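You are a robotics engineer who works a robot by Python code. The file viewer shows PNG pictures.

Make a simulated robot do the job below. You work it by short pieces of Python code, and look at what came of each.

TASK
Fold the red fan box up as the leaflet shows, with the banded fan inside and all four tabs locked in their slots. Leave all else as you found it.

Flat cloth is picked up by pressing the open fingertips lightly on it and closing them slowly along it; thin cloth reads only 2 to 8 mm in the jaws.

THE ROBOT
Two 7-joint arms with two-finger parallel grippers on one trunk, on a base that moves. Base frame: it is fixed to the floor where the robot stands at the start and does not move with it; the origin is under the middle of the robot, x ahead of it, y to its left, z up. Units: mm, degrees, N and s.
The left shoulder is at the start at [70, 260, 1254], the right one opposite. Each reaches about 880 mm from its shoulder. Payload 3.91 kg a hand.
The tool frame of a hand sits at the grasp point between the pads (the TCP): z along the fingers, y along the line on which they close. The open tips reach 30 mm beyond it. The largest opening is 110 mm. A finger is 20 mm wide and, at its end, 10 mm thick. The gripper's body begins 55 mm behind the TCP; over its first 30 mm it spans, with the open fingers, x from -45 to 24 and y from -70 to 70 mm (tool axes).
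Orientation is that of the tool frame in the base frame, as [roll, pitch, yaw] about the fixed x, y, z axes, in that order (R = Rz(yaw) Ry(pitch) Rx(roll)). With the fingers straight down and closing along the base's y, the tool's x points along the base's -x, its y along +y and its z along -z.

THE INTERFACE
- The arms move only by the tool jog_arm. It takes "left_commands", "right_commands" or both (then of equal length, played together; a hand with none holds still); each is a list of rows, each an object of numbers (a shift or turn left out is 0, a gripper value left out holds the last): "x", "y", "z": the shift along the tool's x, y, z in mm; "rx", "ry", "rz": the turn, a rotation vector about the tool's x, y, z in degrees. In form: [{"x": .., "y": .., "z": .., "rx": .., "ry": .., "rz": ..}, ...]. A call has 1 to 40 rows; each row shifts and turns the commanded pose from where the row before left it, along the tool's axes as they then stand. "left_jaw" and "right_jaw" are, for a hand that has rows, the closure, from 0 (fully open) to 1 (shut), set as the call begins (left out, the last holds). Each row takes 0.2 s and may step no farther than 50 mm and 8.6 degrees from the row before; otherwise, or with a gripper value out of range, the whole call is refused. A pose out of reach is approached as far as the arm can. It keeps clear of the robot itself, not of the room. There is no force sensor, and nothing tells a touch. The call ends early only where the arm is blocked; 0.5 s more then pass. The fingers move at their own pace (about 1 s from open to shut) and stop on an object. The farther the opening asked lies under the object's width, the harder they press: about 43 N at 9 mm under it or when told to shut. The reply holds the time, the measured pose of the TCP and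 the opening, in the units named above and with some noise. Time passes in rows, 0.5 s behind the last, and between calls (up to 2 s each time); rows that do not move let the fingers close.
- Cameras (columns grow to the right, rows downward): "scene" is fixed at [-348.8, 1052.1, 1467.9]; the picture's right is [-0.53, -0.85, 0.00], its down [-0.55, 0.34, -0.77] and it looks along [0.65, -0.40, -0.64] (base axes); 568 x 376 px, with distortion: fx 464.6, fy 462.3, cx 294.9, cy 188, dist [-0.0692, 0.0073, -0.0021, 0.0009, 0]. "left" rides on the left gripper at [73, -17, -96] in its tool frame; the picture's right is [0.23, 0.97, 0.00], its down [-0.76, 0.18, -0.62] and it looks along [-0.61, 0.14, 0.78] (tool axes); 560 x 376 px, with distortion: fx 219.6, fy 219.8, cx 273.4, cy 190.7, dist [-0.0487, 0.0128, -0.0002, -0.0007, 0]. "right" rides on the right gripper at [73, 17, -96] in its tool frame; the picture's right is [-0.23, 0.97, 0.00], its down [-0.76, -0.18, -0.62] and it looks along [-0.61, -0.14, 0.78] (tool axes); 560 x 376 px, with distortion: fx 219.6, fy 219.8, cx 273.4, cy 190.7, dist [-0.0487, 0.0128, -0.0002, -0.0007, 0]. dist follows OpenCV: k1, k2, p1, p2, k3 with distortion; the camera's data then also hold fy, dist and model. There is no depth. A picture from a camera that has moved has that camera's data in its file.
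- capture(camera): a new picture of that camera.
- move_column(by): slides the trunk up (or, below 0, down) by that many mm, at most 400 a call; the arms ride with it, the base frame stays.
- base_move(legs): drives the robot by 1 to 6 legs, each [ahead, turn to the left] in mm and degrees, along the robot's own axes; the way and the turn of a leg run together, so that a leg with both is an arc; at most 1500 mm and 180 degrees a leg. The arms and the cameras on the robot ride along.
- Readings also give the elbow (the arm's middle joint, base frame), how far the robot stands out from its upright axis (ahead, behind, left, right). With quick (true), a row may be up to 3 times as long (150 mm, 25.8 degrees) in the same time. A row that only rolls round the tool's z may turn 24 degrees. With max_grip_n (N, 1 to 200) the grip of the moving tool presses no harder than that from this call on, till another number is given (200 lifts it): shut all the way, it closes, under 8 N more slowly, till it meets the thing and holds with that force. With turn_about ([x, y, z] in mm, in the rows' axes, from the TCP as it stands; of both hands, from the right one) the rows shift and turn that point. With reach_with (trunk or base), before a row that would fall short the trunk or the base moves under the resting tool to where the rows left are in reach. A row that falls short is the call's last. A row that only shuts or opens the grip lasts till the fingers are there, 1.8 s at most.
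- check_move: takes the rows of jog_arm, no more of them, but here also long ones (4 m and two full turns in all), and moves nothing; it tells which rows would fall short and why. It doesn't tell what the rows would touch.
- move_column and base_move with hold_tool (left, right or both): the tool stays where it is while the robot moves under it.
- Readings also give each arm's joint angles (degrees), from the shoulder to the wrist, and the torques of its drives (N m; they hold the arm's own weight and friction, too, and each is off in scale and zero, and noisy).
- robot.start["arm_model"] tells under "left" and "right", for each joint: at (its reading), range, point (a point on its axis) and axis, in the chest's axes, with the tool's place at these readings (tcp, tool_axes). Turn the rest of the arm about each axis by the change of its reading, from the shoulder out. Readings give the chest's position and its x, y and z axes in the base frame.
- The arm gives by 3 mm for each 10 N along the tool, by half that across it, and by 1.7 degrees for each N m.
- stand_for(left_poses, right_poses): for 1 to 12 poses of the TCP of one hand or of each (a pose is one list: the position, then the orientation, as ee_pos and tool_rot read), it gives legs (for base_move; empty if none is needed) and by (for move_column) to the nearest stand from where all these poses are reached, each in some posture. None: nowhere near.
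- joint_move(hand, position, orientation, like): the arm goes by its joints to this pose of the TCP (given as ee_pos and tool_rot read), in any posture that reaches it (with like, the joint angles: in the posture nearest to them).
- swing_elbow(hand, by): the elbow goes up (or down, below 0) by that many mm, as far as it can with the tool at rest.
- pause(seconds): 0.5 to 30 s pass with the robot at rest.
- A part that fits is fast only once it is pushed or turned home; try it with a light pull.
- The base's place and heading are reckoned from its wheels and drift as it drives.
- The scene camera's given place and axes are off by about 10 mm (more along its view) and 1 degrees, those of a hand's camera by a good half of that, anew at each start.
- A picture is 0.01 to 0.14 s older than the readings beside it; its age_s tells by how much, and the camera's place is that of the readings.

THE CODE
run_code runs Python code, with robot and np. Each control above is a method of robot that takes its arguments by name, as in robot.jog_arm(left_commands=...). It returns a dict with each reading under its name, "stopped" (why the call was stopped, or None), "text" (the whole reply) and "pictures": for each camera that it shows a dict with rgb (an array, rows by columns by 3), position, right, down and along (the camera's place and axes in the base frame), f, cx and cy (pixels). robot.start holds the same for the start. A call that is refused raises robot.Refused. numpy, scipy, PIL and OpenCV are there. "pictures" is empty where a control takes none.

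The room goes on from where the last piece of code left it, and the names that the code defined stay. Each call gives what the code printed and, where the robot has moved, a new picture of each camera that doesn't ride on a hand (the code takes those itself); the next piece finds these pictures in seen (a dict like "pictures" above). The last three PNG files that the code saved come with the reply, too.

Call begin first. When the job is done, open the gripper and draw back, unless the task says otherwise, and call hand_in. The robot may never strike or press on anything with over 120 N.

Request:
begin()

```text
The code runs in /workdir/runs/start0.
time_s: 0.0
left_ee_pos: [288.3, 441.9, 987.6]
left_tool_rot: [-180.0, 0.0, -180.0]
left_finger_gap: 110.1
left_joint angles: [120.3, 81.0, -124.6, 143.7, -83.6, -1.0, 151.3]
left_joint torques: [8.33, -8.17, 6.4, -0.02, 0.0, -0.05, -0.05]
left_elbow: [153.7, 628.9, 1280.4]
right_ee_pos: [314.0, 38.1, 1007.9]
right_tool_rot: [180.0, 0.1, 180.0]
right_finger_gap: 109.7
right_joint angles: [102.7, -10.4, -97.2, 120.8, -75.5, 5.9, -138.8]
right_joint torques: [20.22, 1.7, 3.91, -1.39, 0.19, 0.24, -0.02]
right_elbow: [430.1, -158.9, 1331.0]
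trunk travel left (down, up): [-764.0, 176.0]
robot x, y, heading: [-0.4, 2.4, -0.1]
stands out: [508.0, 284.0, 702.0, 326.0]
chest position: [0.2, 0.7, 1254.3]
chest axes: [[1.0, 0.0, -0.0001], [0.0, 1.0, -0.0003], [0.0001, 0.0003, 1.0]]
at 0 s; pictures: scene
```

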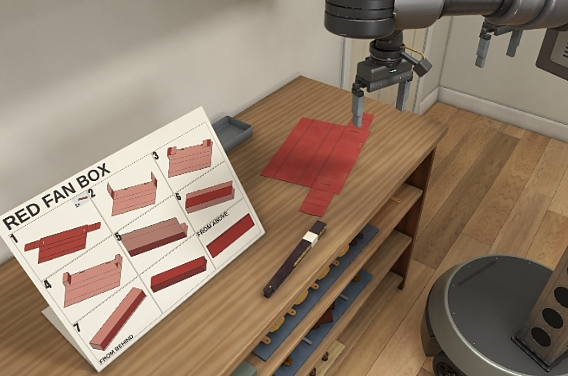

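```python
from PIL import Image
import cv2, json
print(robot.start.keys())
print(robot.start['arm_model'])
def save(p,name,s=2):
    im=Image.fromarray(p['rgb']); im=im.resize((int(im.width*s),int(im.height*s)),Image.LANCZOS); im.save(name)
for c in ['left','right','scene']:
    r=robot.capture(camera=c)
    p=r['pictures'][c]
    print({k:v for k,v in p.items() if k!='rgb'})
    save(p,c+'.png',2.5)
```

```text
dict_keys(['stopped', 'text', 'time_s', 'left_ee_pos', 'left_tool_rot', 'left_finger_gap', 'left_joint angles', 'left_joint torques', 'left_elbow', 'right_ee_pos', 'right_tool_rot', 'right_finger_gap', 'right_joint angles', 'right_joint torques', 'right_elbow', 'trunk travel left (down, up)', 'robot x, y, heading', 'stands out', 'chest position', 'chest axes', 'pictures', 'arm_model'])
{'left': {'at': [120.32, 81.0, -124.57, 143.72, -83.65, -0.98, 151.28], 'range': [[-66.0, 170.0], [-23.0, 147.0], [-147.0, 147.0], [2.0, 144.0], [-84.0, 84.0], [-115.0, 115.0], [-172.0, 172.0]], 'point': [[69.8, 187.4, 0.1], [69.8, 259.8, 0.2], [85.2, 371.9, 9.1], [151.6, 629.6, 27.7], [289.2, 442.0, 1.5], [288.1, 441.4, -76.1], [288.1, 441.4, -131.1]], 'axis': [[0.0, -1.0, -0.0003], [-0.5049, -0.0002, 0.8632], [-0.135, -0.9877, -0.0792], [-0.068, 0.089, -0.9937], [-0.8768, -0.4806, 0.017], [-0.4807, 0.8769, 0.0001], [-0.0001, -0.0002, 1.0]], 'slides': [False, False, False, False, False, False, False], 'tcp': [288.1, 441.4, -266.1], 'tool_axes': [[-1.0, -0.0001, -0.0001], [-0.0001, 1.0, 0.0002], [0.0001, 0.0002, -1.0]]}, 'right': {'at': [102.73, -10.42, -97.2, 120.76, -75.46, 5.95, -138.83], 'range': [[-66.0, 170.0], [-23.0, 147.0], [-147.0, 147.0], [2.0, 144.0], [-84.0, 84.0], [-115.0, 115.0], [-172.0, 172.0]], 'point': [[69.8, -188.1, 0.0], [69.8, -260.5, 0.0], [178.7, -240.0, 24.6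], [428.3, -161.8, 77.1], [308.2, 31.6, 22.3], [314.3, 36.9, -54.8], [314.3, 36.9, -109.8]], 'axis': [[0.0, -1.0, -0.0003], [0.2205, 0.0003, -0.9754], [0.9593, 0.1808, 0.217], [-0.2409, 0.123, 0.9627], [0.7489, 0.6545, 0.1038], [-0.658, 0.753, -0.0002], [0.0002, 0.0, -1.0]], 'slides': [False, False, False, False, False, False, False], 'tcp': [314.3, 36.9, -244.8], 'tool_axes': [[-1.0, 0.0003, -0.0002], [0.0003, 1.0, 0.0], [0.0002, 0.0, -1.0]]}}
{'position': array([ 215.1,  424.6, 1081.6]), 'right': array([-0.2288,  0.9734, -0.0015]), 'down': array([0.761 , 0.1799, 0.6233]), 'along': array([ 0.6071,  0.1415, -0.782 ]), 'f': 219.6, 'cx': 273.4, 'cy': 190.7, 'fy': 219.8, 'dist': array([-0.0487,  0.0128, -0.0002, -0.0007,  0.    ]), 'model': 'radial', 'age_s': 0.039}
{'position': array([ 242.6,   55.1, 1104. ]), 'right': array([ 2.279e-01,  9.737e-01, -8.000e-04]), 'down': array([ 0.7612, -0.1777,  0.6237]), 'along': array([ 0.6071, -0.1427, -0.7817]), 'f': 219.6, 'cx': 273.4, 'cy': 190.7, 'fy': 219.8, 'dist': array([-0.0487,  0.0128, -0.0002, -0.0007,  0.    ]), 'model': 'radial', 'age_s': 0.054}
{'position': array([-348.8, 1052.1, 1467.9]), 'right': array([-0.5265, -0.8502,  0.    ]), 'down': array([-0.5471,  0.3388, -0.7655]), 'along': array([ 0.6508, -0.403 , -0.6435]), 'f': 464.6, 'cx': 294.9, 'cy': 188.0, 'fy': 462.3, 'dist': array([-0.0692,  0.0073, -0.0021,  0.0009,  0.    ]), 'model': 'radial', 'age_s': 0.052}
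at 0 s; pictures: left.png, right.png, scene.png
```

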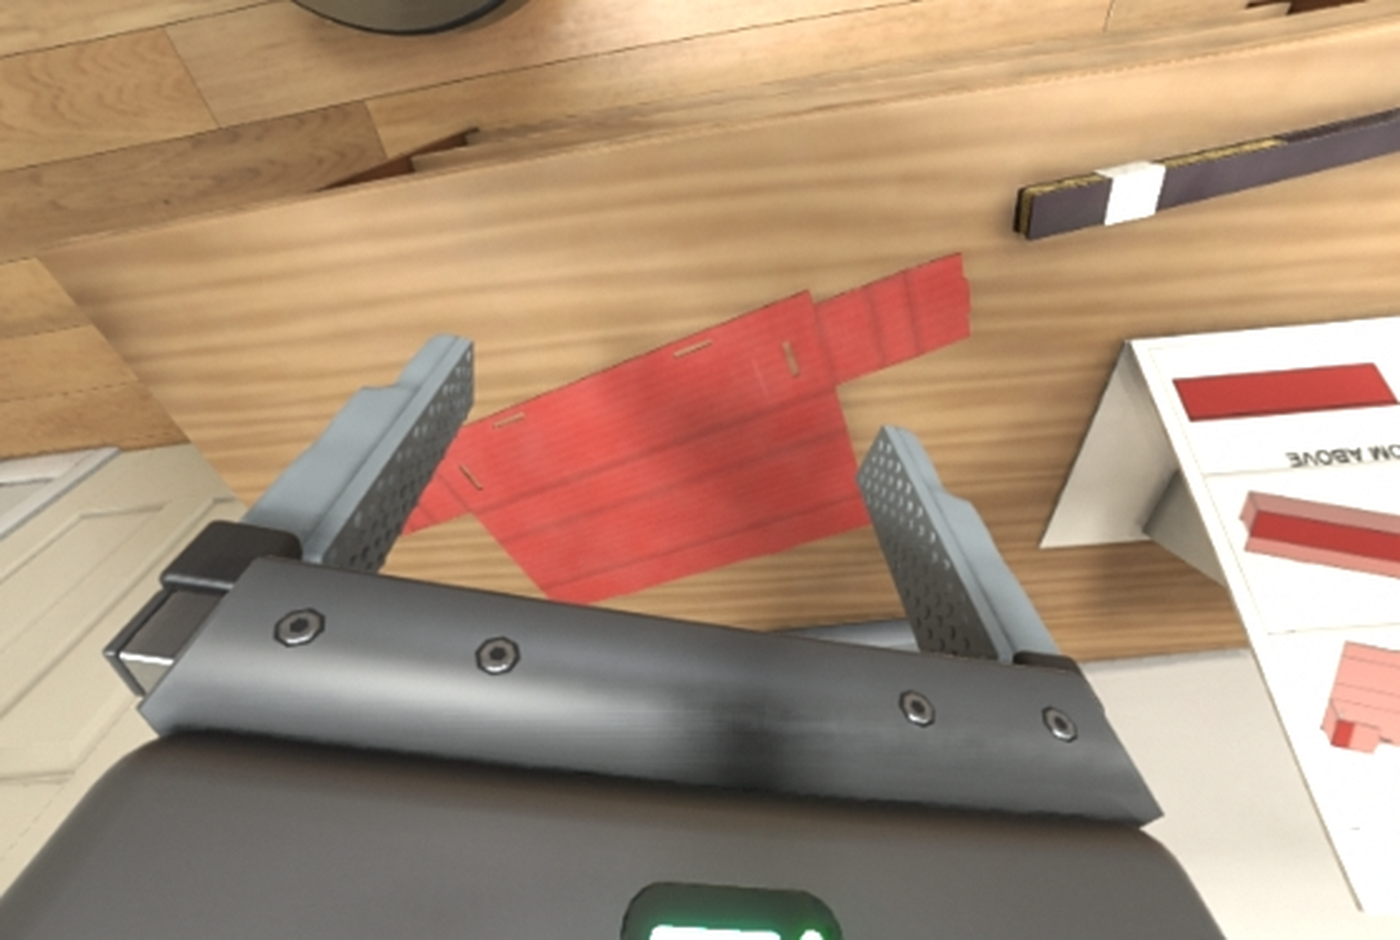

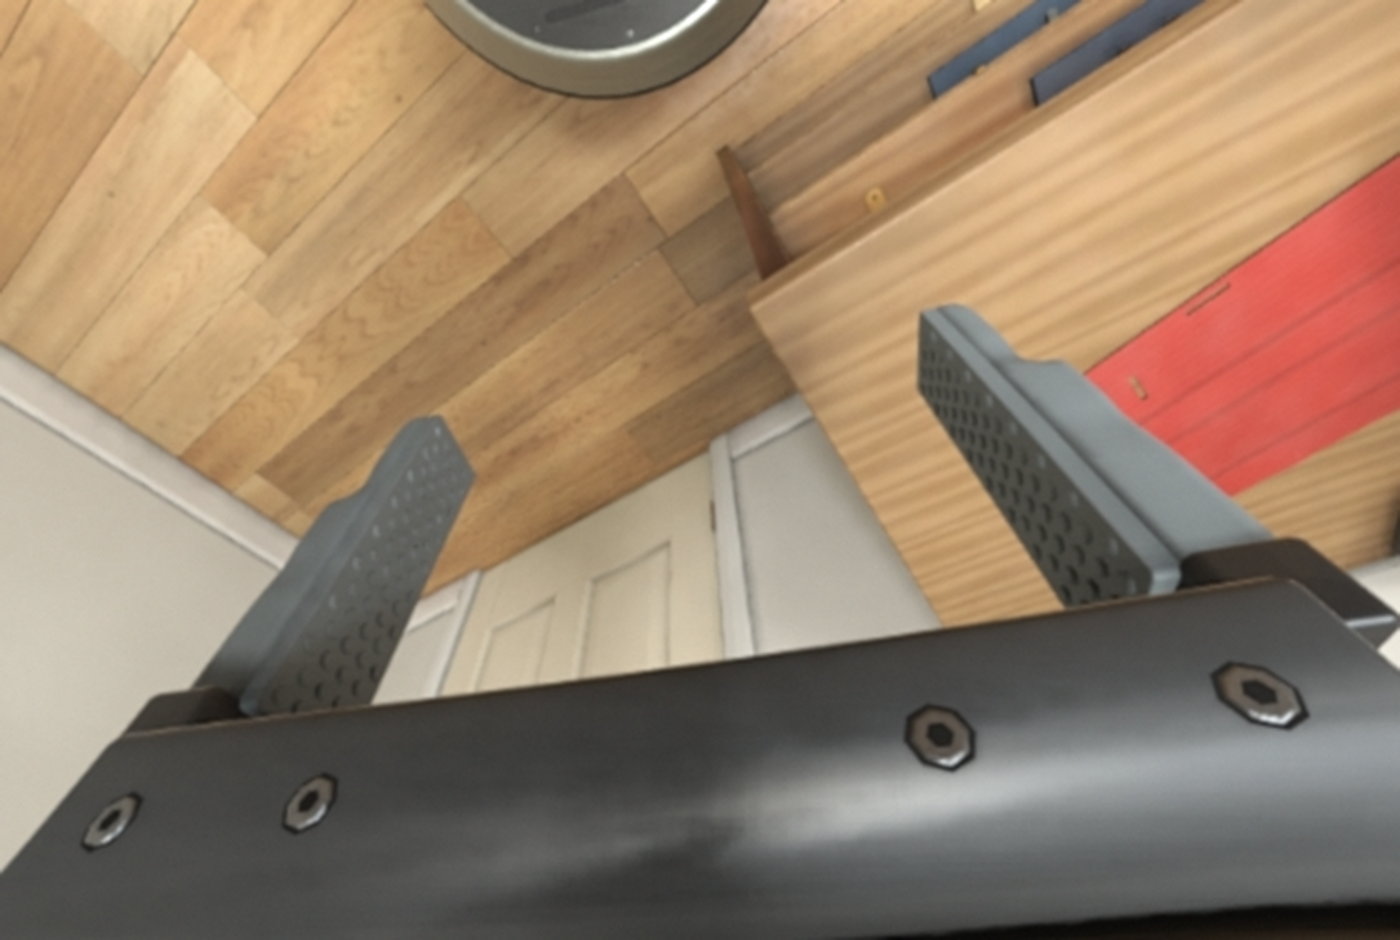

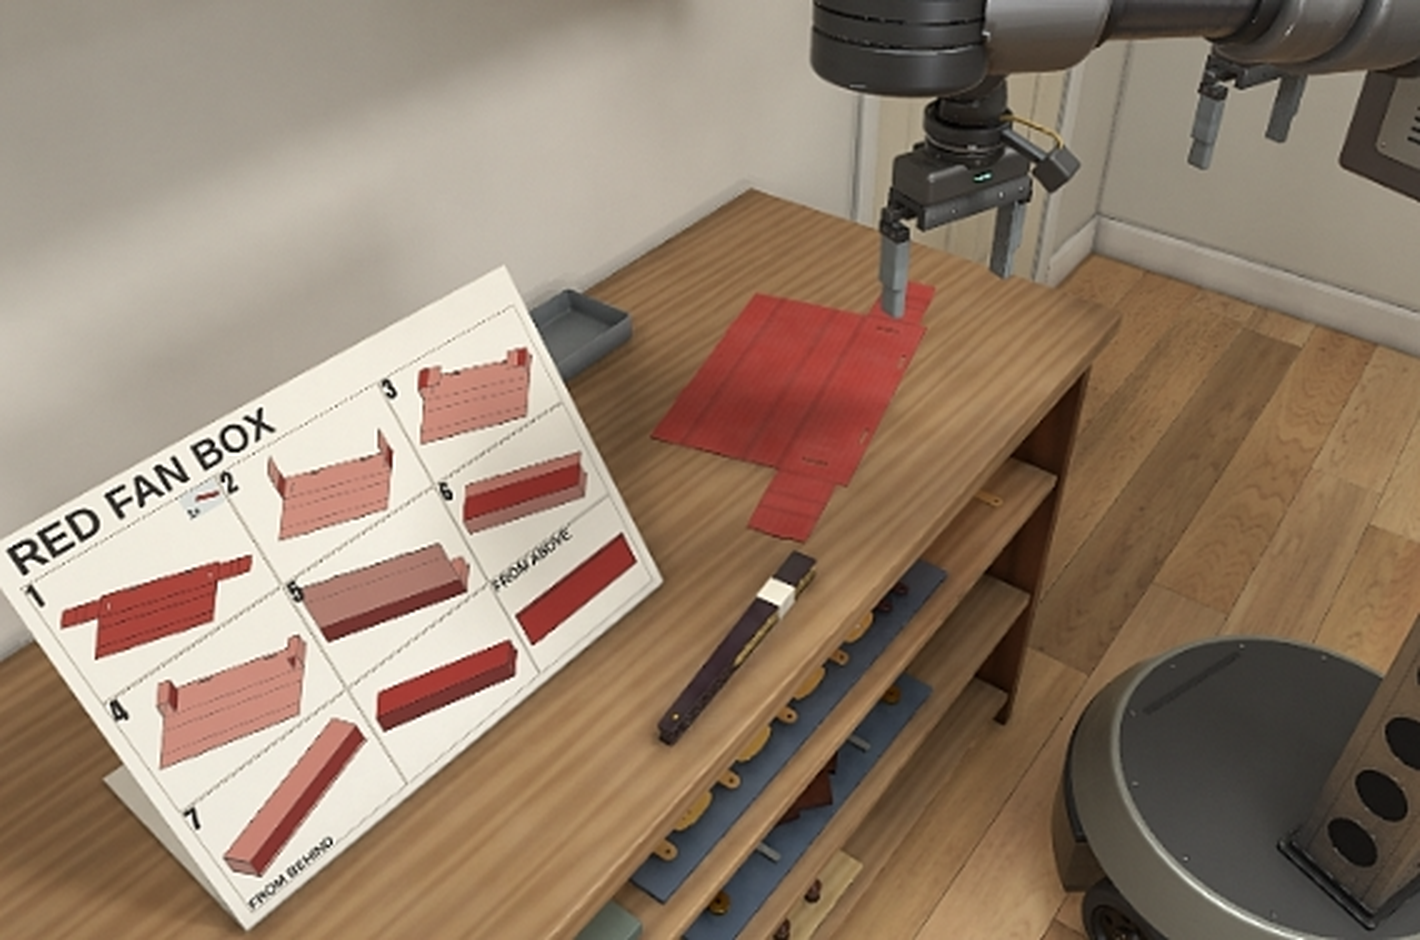

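```python
from scipy.spatial.transform import Rotation as Rot
def Rrpy(rpy): return Rot.from_euler('xyz',rpy,degrees=True).as_matrix()
def rpy(R): return Rot.from_matrix(R).as_euler('xyz',degrees=True)
def Kof(p): return np.array([[p['f'],0,p['cx']],[0,p.get('fy',p['f']),p['cy']],[0,0,1.]])
def Rof(p): return np.array([p['right'],p['down'],p['along']])
def ray(p,uv):
    uv=np.array(uv,float).reshape(-1,1,2)
    n=cv2.undistortPointsIter(uv,Kof(p),np.array(p['dist']),None,None,(cv2.TERM_CRITERIA_COUNT|cv2.TERM_CRITERIA_EPS,50,1e-9)).reshape(-1,2)
    d=np.c_[n,np.ones(len(n))]@Rof(p)
    d/=np.linalg.norm(d,axis=1)[:,None]
    return d if len(d)>1 else d[0]
def proj(p,P):
    P=np.array(P,float).reshape(-1,3)
    c=(P-p['position'])@Rof(p).T
    x=c[:,0]/c[:,2]; y=c[:,1]/c[:,2]
    k1,k2,p1,p2,k3=p['dist']
    r2=x*x+y*y
    k=1+k1*r2+k2*r2**2+k3*r2**3
    xd=x*k+2*p1*x*y+p2*(r2+2*x*x); yd=y*k+p1*(r2+2*y*y)+2*p2*x*y
    uv=np.c_[p['f']*xd+p['cx'],p['fy']*yd+p['cy']]
    uv[c[:,2]<=1]=np.nan
    return uv
def onz(p,uv,z):
    d=np.atleast_2d(ray(p,uv)); t=(z-p['position'][2])/d[:,2]
    P=p['position']+d*t[:,None]
    return P if len(P)>1 else P[0]
def tri(obs):
    A=np.zeros((3,3)); b=np.zeros(3)
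    for p,uv in obs:
        d=ray(p,uv); M=np.eye(3)-np.outer(d,d); A+=M; b+=M@p['position']
    X=np.linalg.solve(A,b)
    res=[np.linalg.norm(np.cross(X-p['position'],ray(p,uv))) for p,uv in obs]
    return X,res
np.set_printoptions(precision=1,suppress=True,linewidth=150)
def cap(c): return robot.capture(camera=c)['pictures'][c]
L0=cap('left');R0=cap('right');S0=cap('scene')
def u(x,y,s=2.5): return ((x+.5)/s-.5,(y+.5)/s-.5)
print(tri([(L0,u(961,253)),(S0,u(809,540))]))
print(tri([(L0,u(808,290)),(S0,u(848,486))]))
print(tri([(L0,u(790,358)),(S0,u(815,462))]))
print(tri([(L0,u(470,477)),(S0,u(887,329)),(R0,u(1137,388))]))
print(tri([(L0,u(509,420)),(S0,u(903,360)),(R0,u(1207,299))]))
print('leaflet',tri([(L0,u(1128,341)),(S0,u(662,581))]))
print('table corner',tri([(R0,u(750,307)),(S0,u(1120,315))]))
im=Image.fromarray(S0['rgb']).crop((0,100,280,376)).resize((1400,1380),Image.LANCZOS); im.save('a.png')
```

```text
(array([265.6, 601.2, 751.1]), [np.float64(4.788576024066015), np.float64(4.788576024066009)])
(array([310.6, 523.8, 746.2]), [np.float64(3.467494392818247), np.float64(3.4674943928181667)])
(array([357.2, 529.2, 745.7]), [np.float64(3.0514225064593603), np.float64(3.0514225064594265)])
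(array([500.6, 329.5, 758. ]), [np.float64(4.551214850900423), np.float64(6.369648954543105), np.float64(4.497154863125092)])
(array([439.1, 356.3, 760.6]), [np.float64(4.229747013012482), np.float64(5.71083948504067), np.float64(3.3820514700352406)])
leaflet (array([288.6, 738.1, 752.1]), [np.float64(4.209725774933354), np.float64(4.209725774933317)])
table corner (array([392.1,  66.8, 739.9]), [np.float64(1.372686214459243), np.float64(1.3726862144591288)])
at 0 s; pictures: a.png
```

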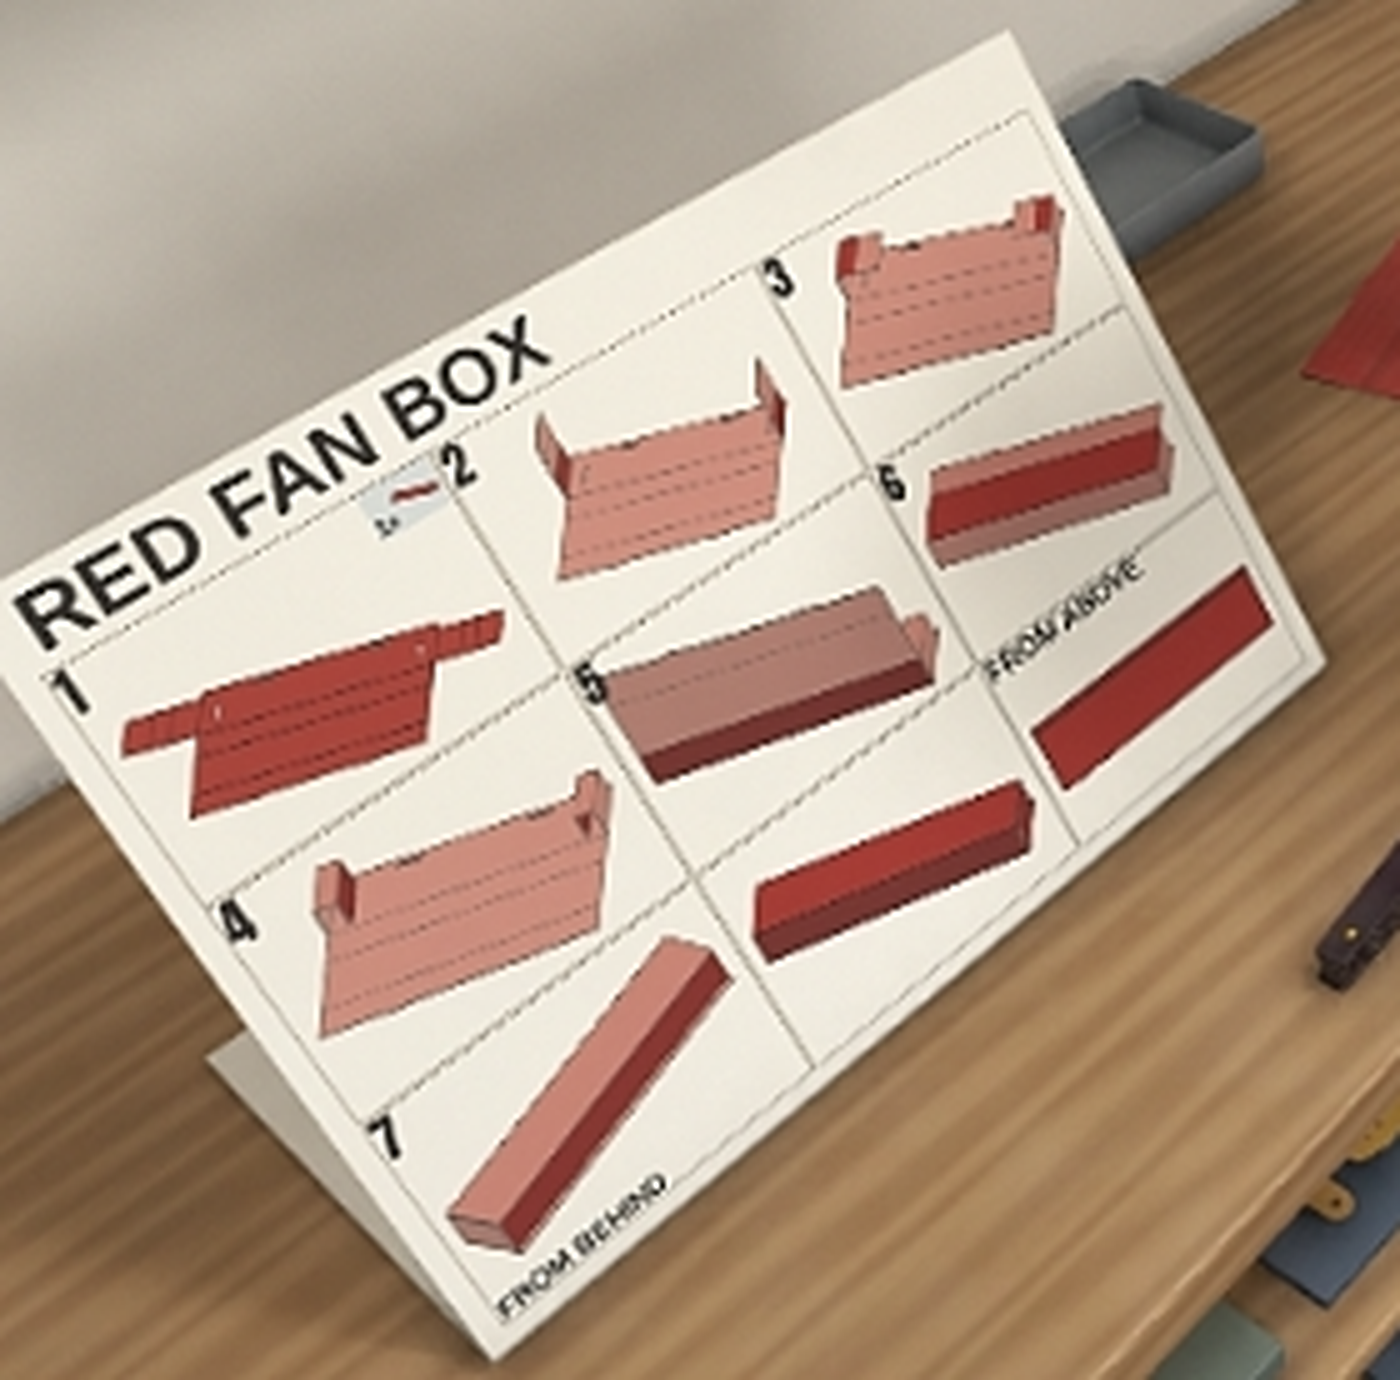

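```python
from PIL import ImageDraw
def ortho(p,z,x0,x1,y0,y1,res=1.0,O=np.zeros(2),ang=0,grid=50,name=None):
    # image up = +x', image left = +y'
    xs=np.arange(x1,x0,-res); ys=np.arange(y1,y0,-res)
    X,Y=np.meshgrid(xs,ys,indexing='ij')
    c,s=np.cos(np.radians(ang)),np.sin(np.radians(ang))
    P=np.c_[O[0]+c*X.ravel()-s*Y.ravel(),O[1]+s*X.ravel()+c*Y.ravel(),np.full(X.size,z)]
    cc=(P-p['position'])@Rof(p).T
    uv=proj(p,P); uv[np.hypot(cc[:,0],cc[:,1])>1.9*cc[:,2]]=-10
    uv=np.nan_to_num(uv,nan=-10).astype(np.float32)
    img=cv2.remap(p['rgb'],uv[:,0].reshape(X.shape),uv[:,1].reshape(X.shape),cv2.INTER_CUBIC)
    im=Image.fromarray(img); d=ImageDraw.Draw(im,'RGBA')
    if grid:
        for gx in np.arange(np.ceil(x0/grid)*grid,x1,grid):
            r=(x1-gx)/res; d.line([(0,r),(im.width,r)],fill=(0,255,255,70)); d.text((2,r),'%d'%gx,fill=(0,0,255,255))
        for gy in np.arange(np.ceil(y0/grid)*grid,y1,grid):
            r=(y1-gy)/res; d.line([(r,0),(r,im.height)],fill=(0,255,255,70)); d.text((r+2,2),'%d'%gy,fill=(0,0,255,255))
    if name: im.save(name)
    return im
ortho(S0,750,-100,900,-100,1200,1.0,name='a.png',grid=100)
ortho(L0,750,100,700,100,800,0.6,name='b.png')
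```

```text
at 0 s; pictures: a.png, b.png
```

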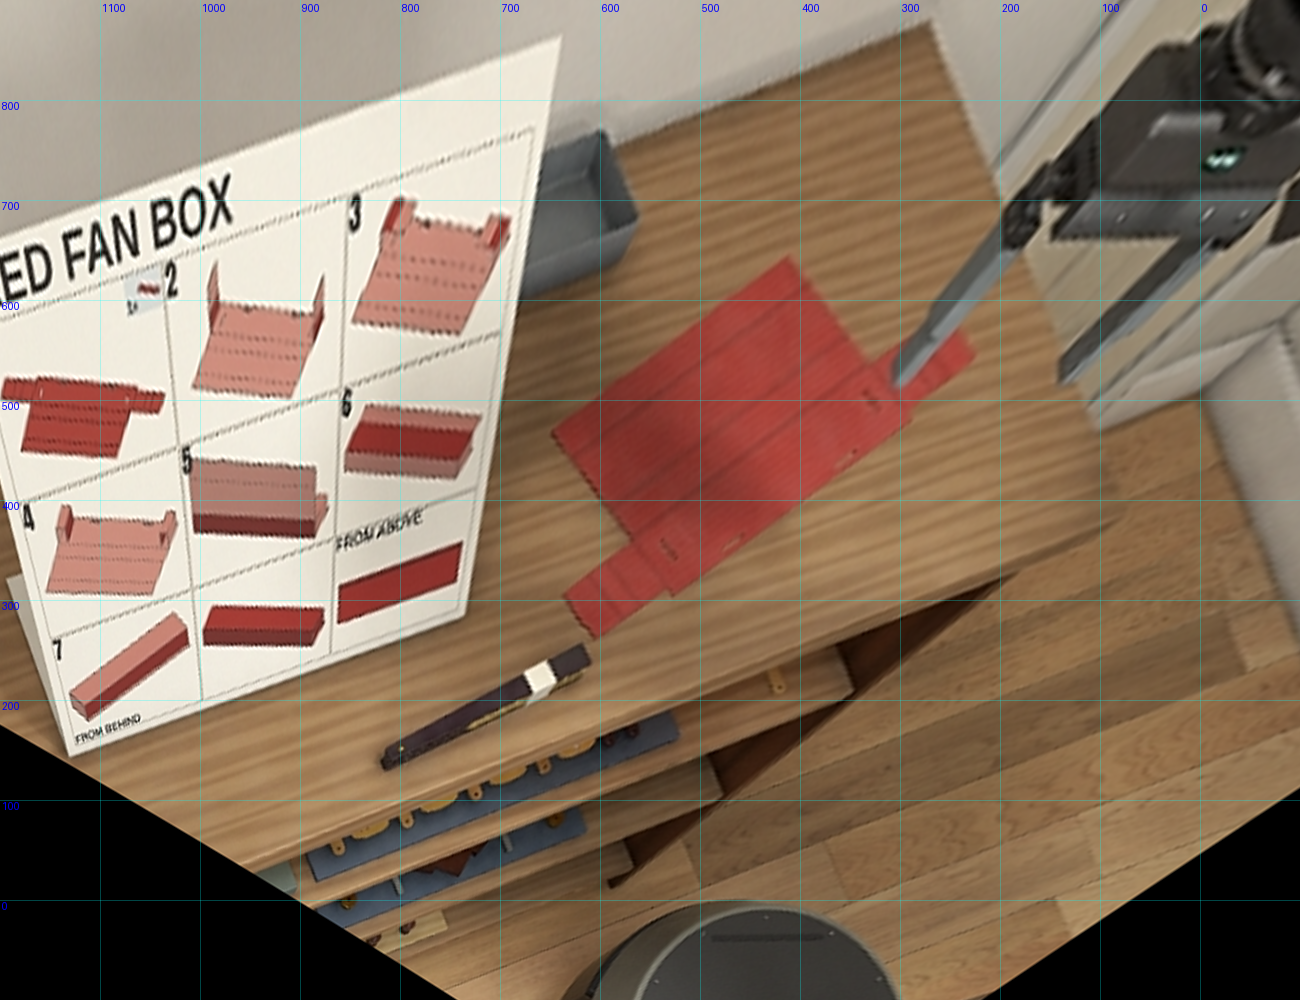

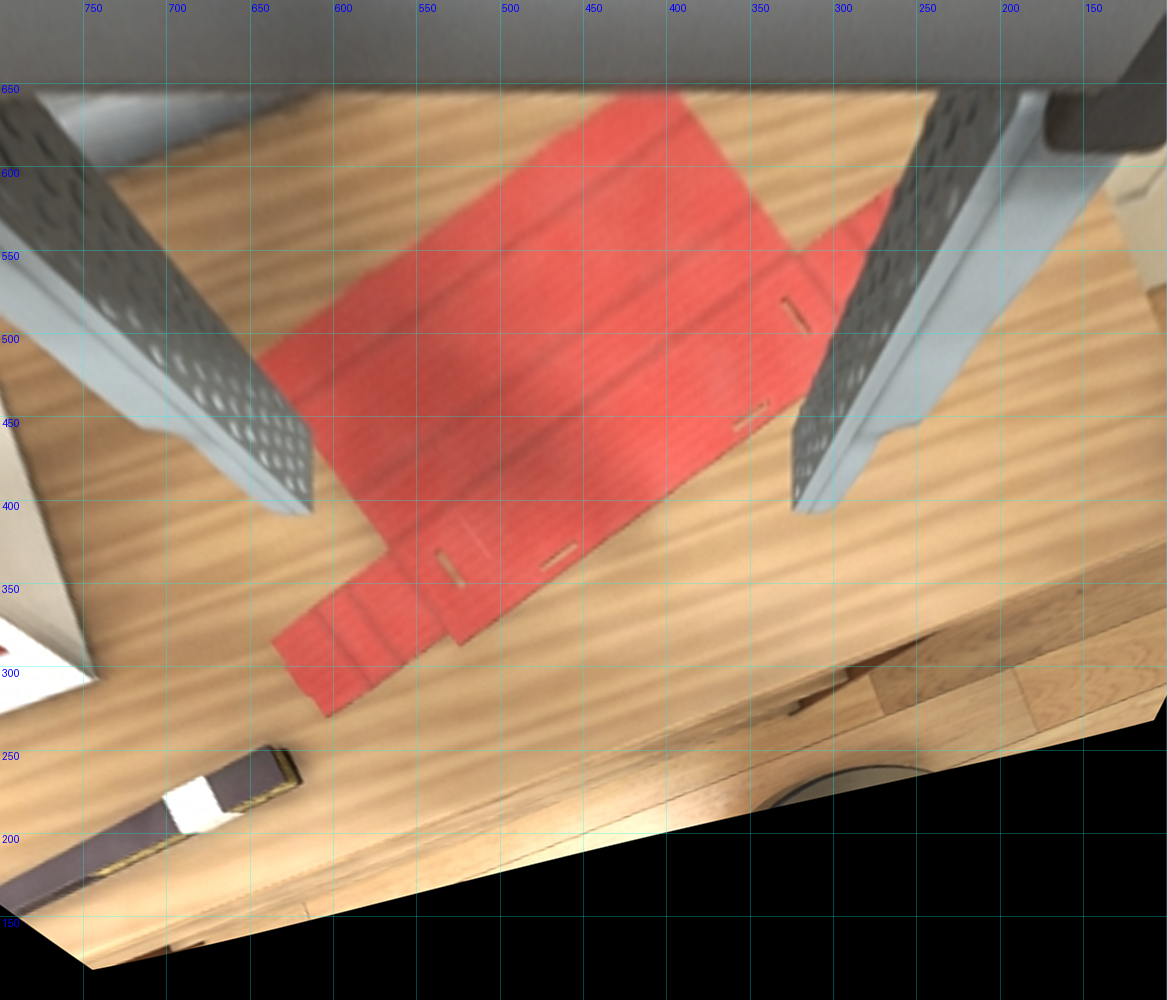

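```python
A=onz(S0,u(662,581),750); B=onz(S0,u(246,929),750)
print(A,B,np.linalg.norm(A-B))
e=(B-A)/np.linalg.norm(B-A); n=np.array([e[1],-e[0],0])
d=ray(S0,u(505,265)); t=((A-S0['position'])@e)/(d@e); T=S0['position']+t*d
print(T,np.linalg.norm(T-A),np.degrees(np.arctan2(T[2]-750,(T-A)@n)),np.degrees(np.arctan2(n[1],n[0])))
LEAF=dict(A=A,B=B,T=T,e=e,n=n)
state={'r':robot.start}
def upd(r):
    state['r']=r; return r
def meas(h,r=None):
    r=r or state['r']
    return np.array(r[h+'_ee_pos'],float),Rrpy(r[h+'_tool_rot'])
CMD={h:meas(h) for h in ['left','right']}
def sync(h=None):
    for k in ([h] if h else ['left','right']): CMD[k]=meas(k)
def interp(P0,R0,P1,R1,n):
    rv=Rot.from_matrix(R0.T@R1).as_rotvec()
    return [(P0+(P1-P0)*(i/n),R0@Rot.from_rotvec(rv*i/n).as_matrix()) for i in range(1,n+1)]
def nsteps(P0,R0,P1,R1,v,w):
    a=np.degrees(np.linalg.norm(Rot.from_matrix(R0.T@R1).as_rotvec()))
    return max(1,int(np.ceil(max(np.linalg.norm(P1-P0)/v,a/w)-1e-6)))
def torows(P,R,poses):
    rows=[]
    for P1,R1 in poses:
        dd=R.T@(P1-P); rv=np.degrees(Rot.from_matrix(R.T@R1).as_rotvec())
        rows.append(dict(x=float(dd[0]),y=float(dd[1]),z=float(dd[2]),rx=float(rv[0]),ry=float(rv[1]),rz=float(rv[2])))
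        P,R=P1,R1
    return rows
def Rz(a): return Rot.from_euler('z',a,degrees=True).as_matrix()
def Ry(a): return Rot.from_euler('y',a,degrees=True).as_matrix()
def Rx(a): return Rot.from_euler('x',a,degrees=True).as_matrix()
RD=np.diag([-1.,1,-1])
up=(T-A)/np.linalg.norm(T-A); nn=np.cross(up,e); 
if nn[2]<0: nn=-nn
print(up,nn)
C=(A+B)/2+(T-A)/2
Rv=Rz(20)@Ry(-45)@RD
print(Rv)
cam=C+nn*250
Pv=cam-Rv@np.array([73,-17,-96.])
print(C,cam,Pv)
r=robot.check_move(left_commands=torows(*CMD['left'],[(np.array([150,600,1100.]),Rz(10)@Ry(-30)@RD),(Pv,Rv)]))
print(r['text'])
```

```text
[285.3 736.6 750. ] [ 144.5 1131.2  750. ] 418.91905311464353
[ 426.6  787.1 1008.2] 298.6082209572615 59.845166906830194 19.637107474196082
[0.5 0.2 0.9] [-0.8 -0.3  0.5]
[[-0.7 -0.3  0.7]
 [-0.2  0.9  0.2]
 [-0.7  0.  -0.7]]
[285.6 959.1 879.1] [  82.   886.5 1004.7] [188.5 943.3 988.4]
left hand would fall short: row 1, 2 (row 1: joint 4, 5 at its end (1 is at the shoulder); short by 234.0 mm and 31.0 degrees; another posture of the arm reaches the last pose; with reach_with the robot looks for a place from which the rows are in reach)
at 0 s; pictures: scene
```

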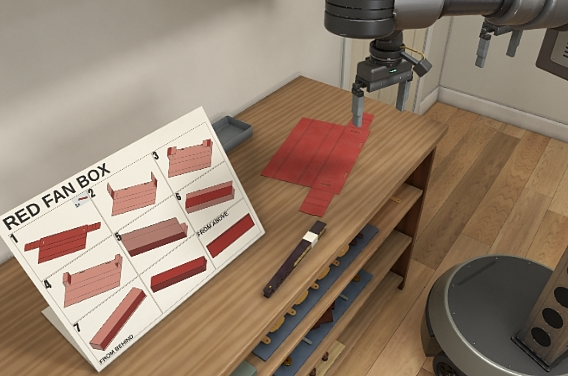

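```python
np.set_printoptions(precision=2,suppress=True,linewidth=150)
AM=robot.start['arm_model']
def fk(h,q,full=False):
    m=AM[h]; R=np.eye(3); t=np.zeros(3); pts=[];axs=[]
    for i in range(7):
        a=np.array(m['axis'][i]); a=a/np.linalg.norm(a); p=np.array(m['point'][i])
        pts.append(R@p+t); axs.append(R@a)
        Ri=Rot.from_rotvec(a*np.radians(q[i]-m['at'][i])).as_matrix()
        t=R@(p-Ri@p)+t; R=R@Ri
    P=R@np.array(m['tcp'])+t; Rt=R@np.array(m['tool_axes']).T
    return (P,Rt,np.array(pts),np.array(axs)) if full else (P,Rt)
def chest(r=None):
    r=r or state['r']; return np.array(r['chest position']),np.array(r['chest axes']).T
from scipy.optimize import least_squares
def ik(h,P,R,q0,ch=None,wq=0.02,margin=3):
    c,Rc=ch or chest()
    Pl=Rc.T@(P-c); Rl=Rc.T@R
    rg=np.array(AM[h]['range']); lo=rg[:,0]+margin; hi=rg[:,1]-margin
    q0=np.clip(q0,lo+1e-3,hi-1e-3)
    def f(q):
        p,r=fk(h,q)
        return np.r_[p-Pl,np.degrees(Rot.from_matrix(Rl.T@r).as_rotvec())*4,wq*(q-q0)]
    s=least_squares(f,q0,bounds=(lo,hi),max_nfev=60)
    e=f(s.x)
    return s.x,np.linalg.norm(e[:3]),np.linalg.norm(e[3:6])/4
def Q(h): return np.array(state['r'][h+'_joint angles'])
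for h in AM: print(fk(h,Q(h)))
print(ik('left',Pv,Rv,Q('left')))
r=robot.check_move(left_commands=torows(*CMD['left'],[(np.array([260,700,1000.]),Rz(10)@Ry(-15)@RD),(Pv,Rv)]))
print(r['text'])
```

```text
(array([ 288.11,  441.31, -266.28]), array([[-1., -0., -0.],
       [-0.,  1., -0.],
       [ 0., -0., -1.]]))
(array([ 314.36,   36.67, -244.93]), array([[-1.,  0.,  0.],
       [ 0.,  1., -0.],
       [-0., -0., -1.]]))
(array([  88.65,  108.45, -116.62,   47.77,  -22.31,   39.19,   76.62]), np.float64(0.02182102615102559), np.float64(0.005204497977677052))
left hand would fall short: row 1, 2 (row 1: joint 3, 5 at its end (1 is at the shoulder); short by 236.0 mm and 16.0 degrees; another posture of the arm reaches the last pose; with reach_with the robot looks for a place from which the rows are in reach)
at 0 s; pictures: scene
```

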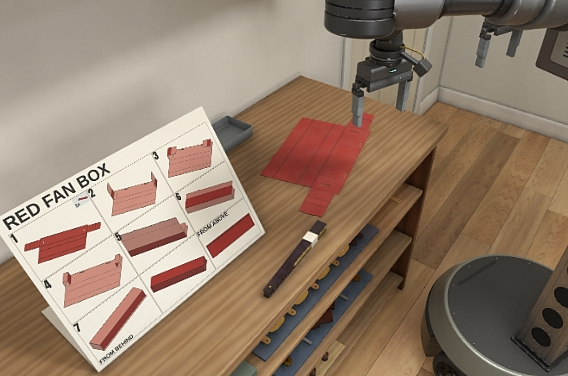

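```python
print('room corner',onz(S0,u(1100,250),0),onz(S0,u(1415,345),0))
r=upd(robot.base_move(legs=[[0,-68],[-230,0],[0,90]]))
print(r['text'])
sync()
```

```text
room corner [ 1397.96 -1121.9      0.  ] [  694.98 -1436.2      0.  ]
time_s: 8.6
left_ee_pos: [9.7, 730.5, 985.9]
left_tool_rot: [-180.0, -0.1, -157.6]
left_finger_gap: 110.1
left_joint angles: [120.0, 81.0, -124.3, 143.7, -83.6, -1.0, 151.2]
left_joint torques: [8.14, -8.28, 6.42, 0.0, -0.04, 0.05, -0.03]
left_elbow: [-189.5, 853.4, 1282.0]
right_ee_pos: [187.7, 366.5, 1008.2]
right_tool_rot: [179.9, -0.1, -157.7]
right_finger_gap: 109.7
right_joint angles: [102.7, -10.5, -97.2, 120.7, -75.5, 5.9, -138.8]
right_joint torques: [19.45, 1.86, 4.33, -1.72, 0.33, 0.26, -0.06]
right_elbow: [366.9, 226.6, 1331.4]
trunk travel left (down, up): [-764.0, 176.0]
robot x, y, heading: [-90.7, 212.9, 22.4]
stands out: [508.0, 284.0, 701.0, 326.0]
chest position: [-88.8, 212.4, 1252.8]
chest axes: [[0.925, 0.38, -0.0004], [-0.38, 0.925, 0.0], [0.0003, 0.0001, 1.0]]
at 9 s; pictures: scene
```

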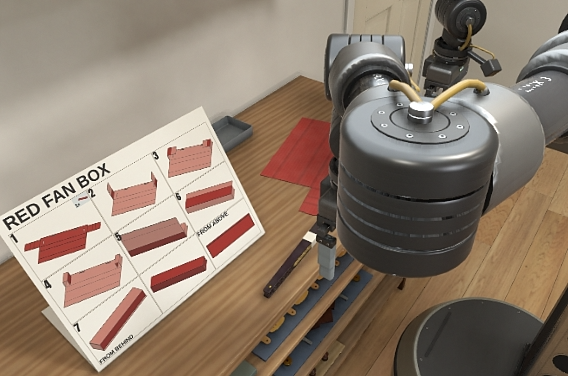

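```python
def path_poses(P,R,wps,v,w):
    out=[]
    for P1,R1 in wps:
        P1=np.array(P1,float); R1=R if R1 is None else R1
        out+=interp(P,R,P1,R1,nsteps(P,R,P1,R1,v,w)); P,R=P1,R1
    return out
def err(h):
    P,R=meas(h); Pc,Rc=CMD[h]
    return P-Pc,np.degrees(Rot.from_matrix(R@Rc.T).as_rotvec())
def play(L=None,Rr=None,lj=None,rj=None,quiet=False,**kw):
    n=max(len(L or []),len(Rr or []))
    seq={}
    for h,s in (('left',L),('right',Rr)):
        if s: seq[h]=list(s)+[s[-1]]*(n-len(s))
    for i in range(0,n,40):
        a=dict(kw)
        for h in seq:
            a[h+'_commands']=torows(*CMD[h],seq[h][i:i+40])
        if lj is not None and 'left' in seq: a['left_jaw']=lj
        if rj is not None and 'right' in seq: a['right_jaw']=rj
        r=upd(robot.jog_arm(**a))
        for h in seq: CMD[h]=seq[h][i:i+40][-1]
        first=r['text'].split('time_s')[0].strip()
        if r['stopped'] or first:
            print('STOP',r['stopped'],'|',first)
            if r['stopped'] or 'short' in first:
                for h in seq: print(h,'err',err(h)); sync(h)
                return False
    if not quiet:
        for h in seq: print(h,meas(h)[0],'err',*err(h),'gap',r[h+'_finger_gap'],'q',Q(h).round(0))
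    return True
def go(h,wps,v=30,w=6,jaw=None,**kw):
    ps=path_poses(*CMD[h],wps,v,w)
    return play(L=ps,lj=jaw,**kw) if h=='left' else play(Rr=ps,rj=jaw,**kw)
def chk(h,wps):
    r=robot.check_move(**{h+'_commands':torows(*CMD[h],[(np.array(p,float),R) for p,R in wps])}); print(r['text'])
cam=C+nn*300+np.array([0,0,0])
Rv=Rz(20)@Ry(-45)@RD
Pv=cam-Rv@np.array([73,-17,-96.])
print(Pv)
chk('left',[(Pv,Rv)])
print(ik('left',Pv,Rv,Q('left')))
```

```text
[ 147.74  928.8  1013.54]
every row is in reach
(array([ 118.94,   93.95, -127.63,  110.66,  -37.69,  -13.8 ,   97.03]), np.float64(0.008040587435013513), np.float64(0.0030471189404733152))
at 9 s; pictures: scene
```

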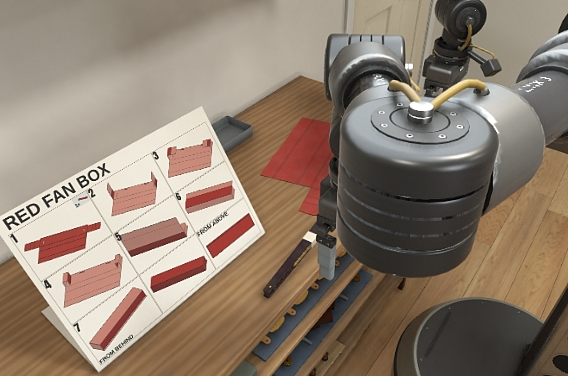

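```python
go('left',[(Pv,Rv)])
def planeview(p,O,ex,ey,w,h,res,name=None):
    # O: top-left, ex right, ey down
    X,Y=np.meshgrid(np.arange(0,w,res),np.arange(0,h,res))
    P=O+X.ravel()[:,None]*ex+Y.ravel()[:,None]*ey
    uv=np.nan_to_num(proj(p,P),nan=-10).astype(np.float32)
    img=cv2.remap(p['rgb'],uv[:,0].reshape(X.shape),uv[:,1].reshape(X.shape),cv2.INTER_CUBIC)
    im=Image.fromarray(img)
    if name: im.save(name)
    return im
def capavg(c,n=4):
    ps=[cap(c) for i in range(n)]
    p=dict(ps[-1]); p['rgb']=np.mean([q['rgb'].astype(float) for q in ps],0).round().astype(np.uint8)
    for k in ['position','right','down','along']: p[k]=np.mean([q[k] for q in ps],0)
    return p
p=capavg('left')
Image.fromarray(p['rgb'][::-1,::-1]).resize((1400,940),Image.LANCZOS).save('a.png')
planeview(p,B+up*310+e*15,-e,-up,450,325,0.33,'b.png')
```

```text
left [ 147.6  928.9 1014.2] err [-0.14  0.1   0.66] [0.3  0.   0.18] gap 110.1 q [ 112.   94. -122.  111.  -37.  -14.   98.]
at 12 s; pictures: scene, a.png, b.png
```

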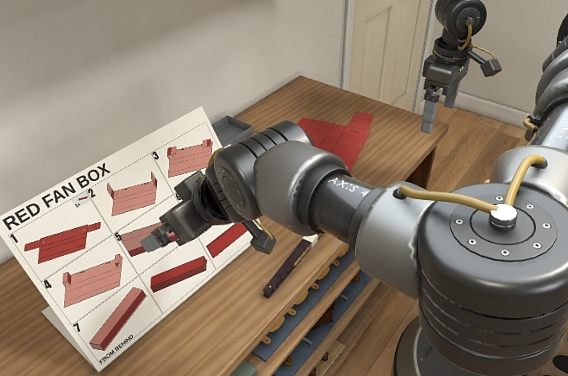

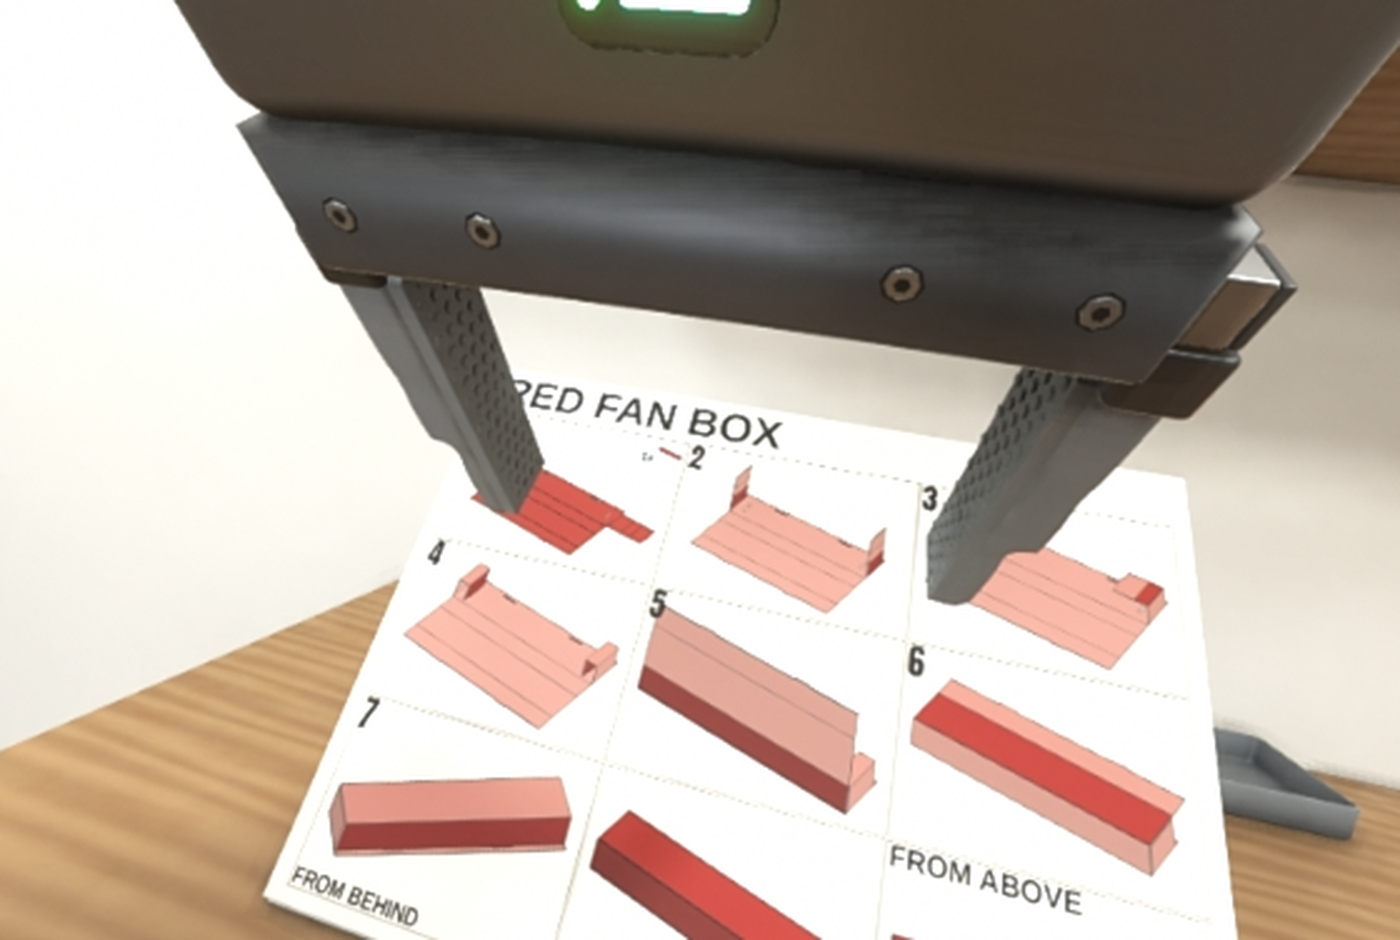

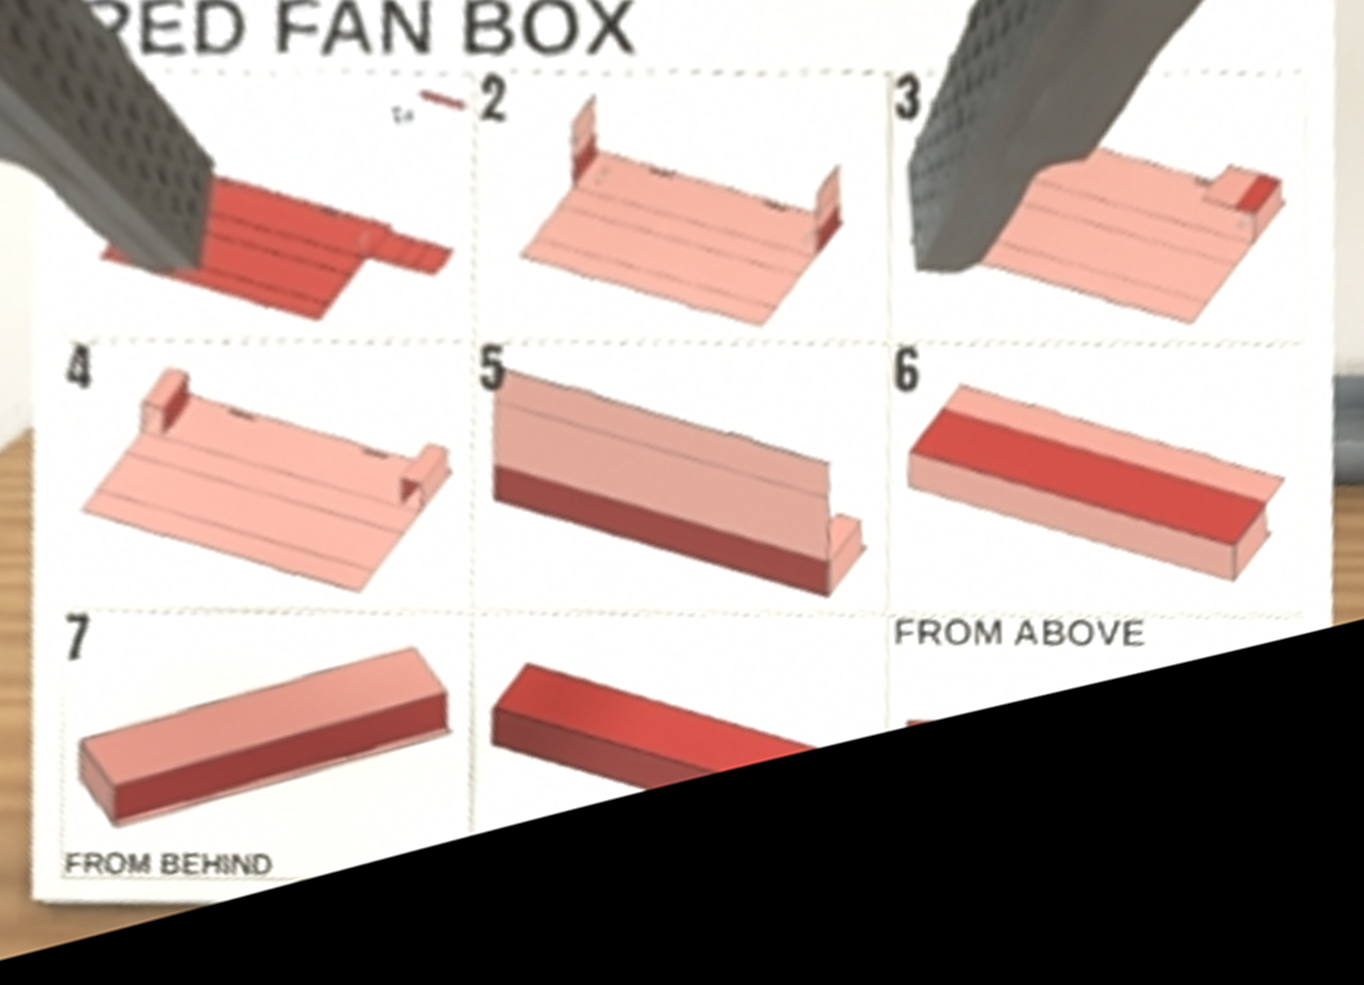

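```python
P2=Pv-nn*105+e*90-up*20
print((P2-C)@nn)
go('left',[(P2,Rv)])
p=capavg('left')
planeview(p,B+up*260+e*15,-e,-up,300,270,0.22,'a.png')
P3=Pv-nn*105-e*90+up*60
go('left',[(P3,Rv)])
p=capavg('left')
planeview(p,B+up*310-e*130,-e,-up,300,220,0.22,'b.png')
```

```text
83.59631618463848
left [ 193.4 1039.9  944.6] err [-0.15 -0.8   1.1 ] [ 0.07  0.02 -0.03] gap 110.1 q [  98.   77. -128.   78.  -15.    5.   96.]
left [ 291.5  883.8 1013.2] err [-0.39 -0.88  0.53] [0.2  0.07 0.11] gap 110.1 q [ 103.   70. -118.  104.  -33.  -22.  114.]
at 15 s; pictures: scene, a.png, b.png
```

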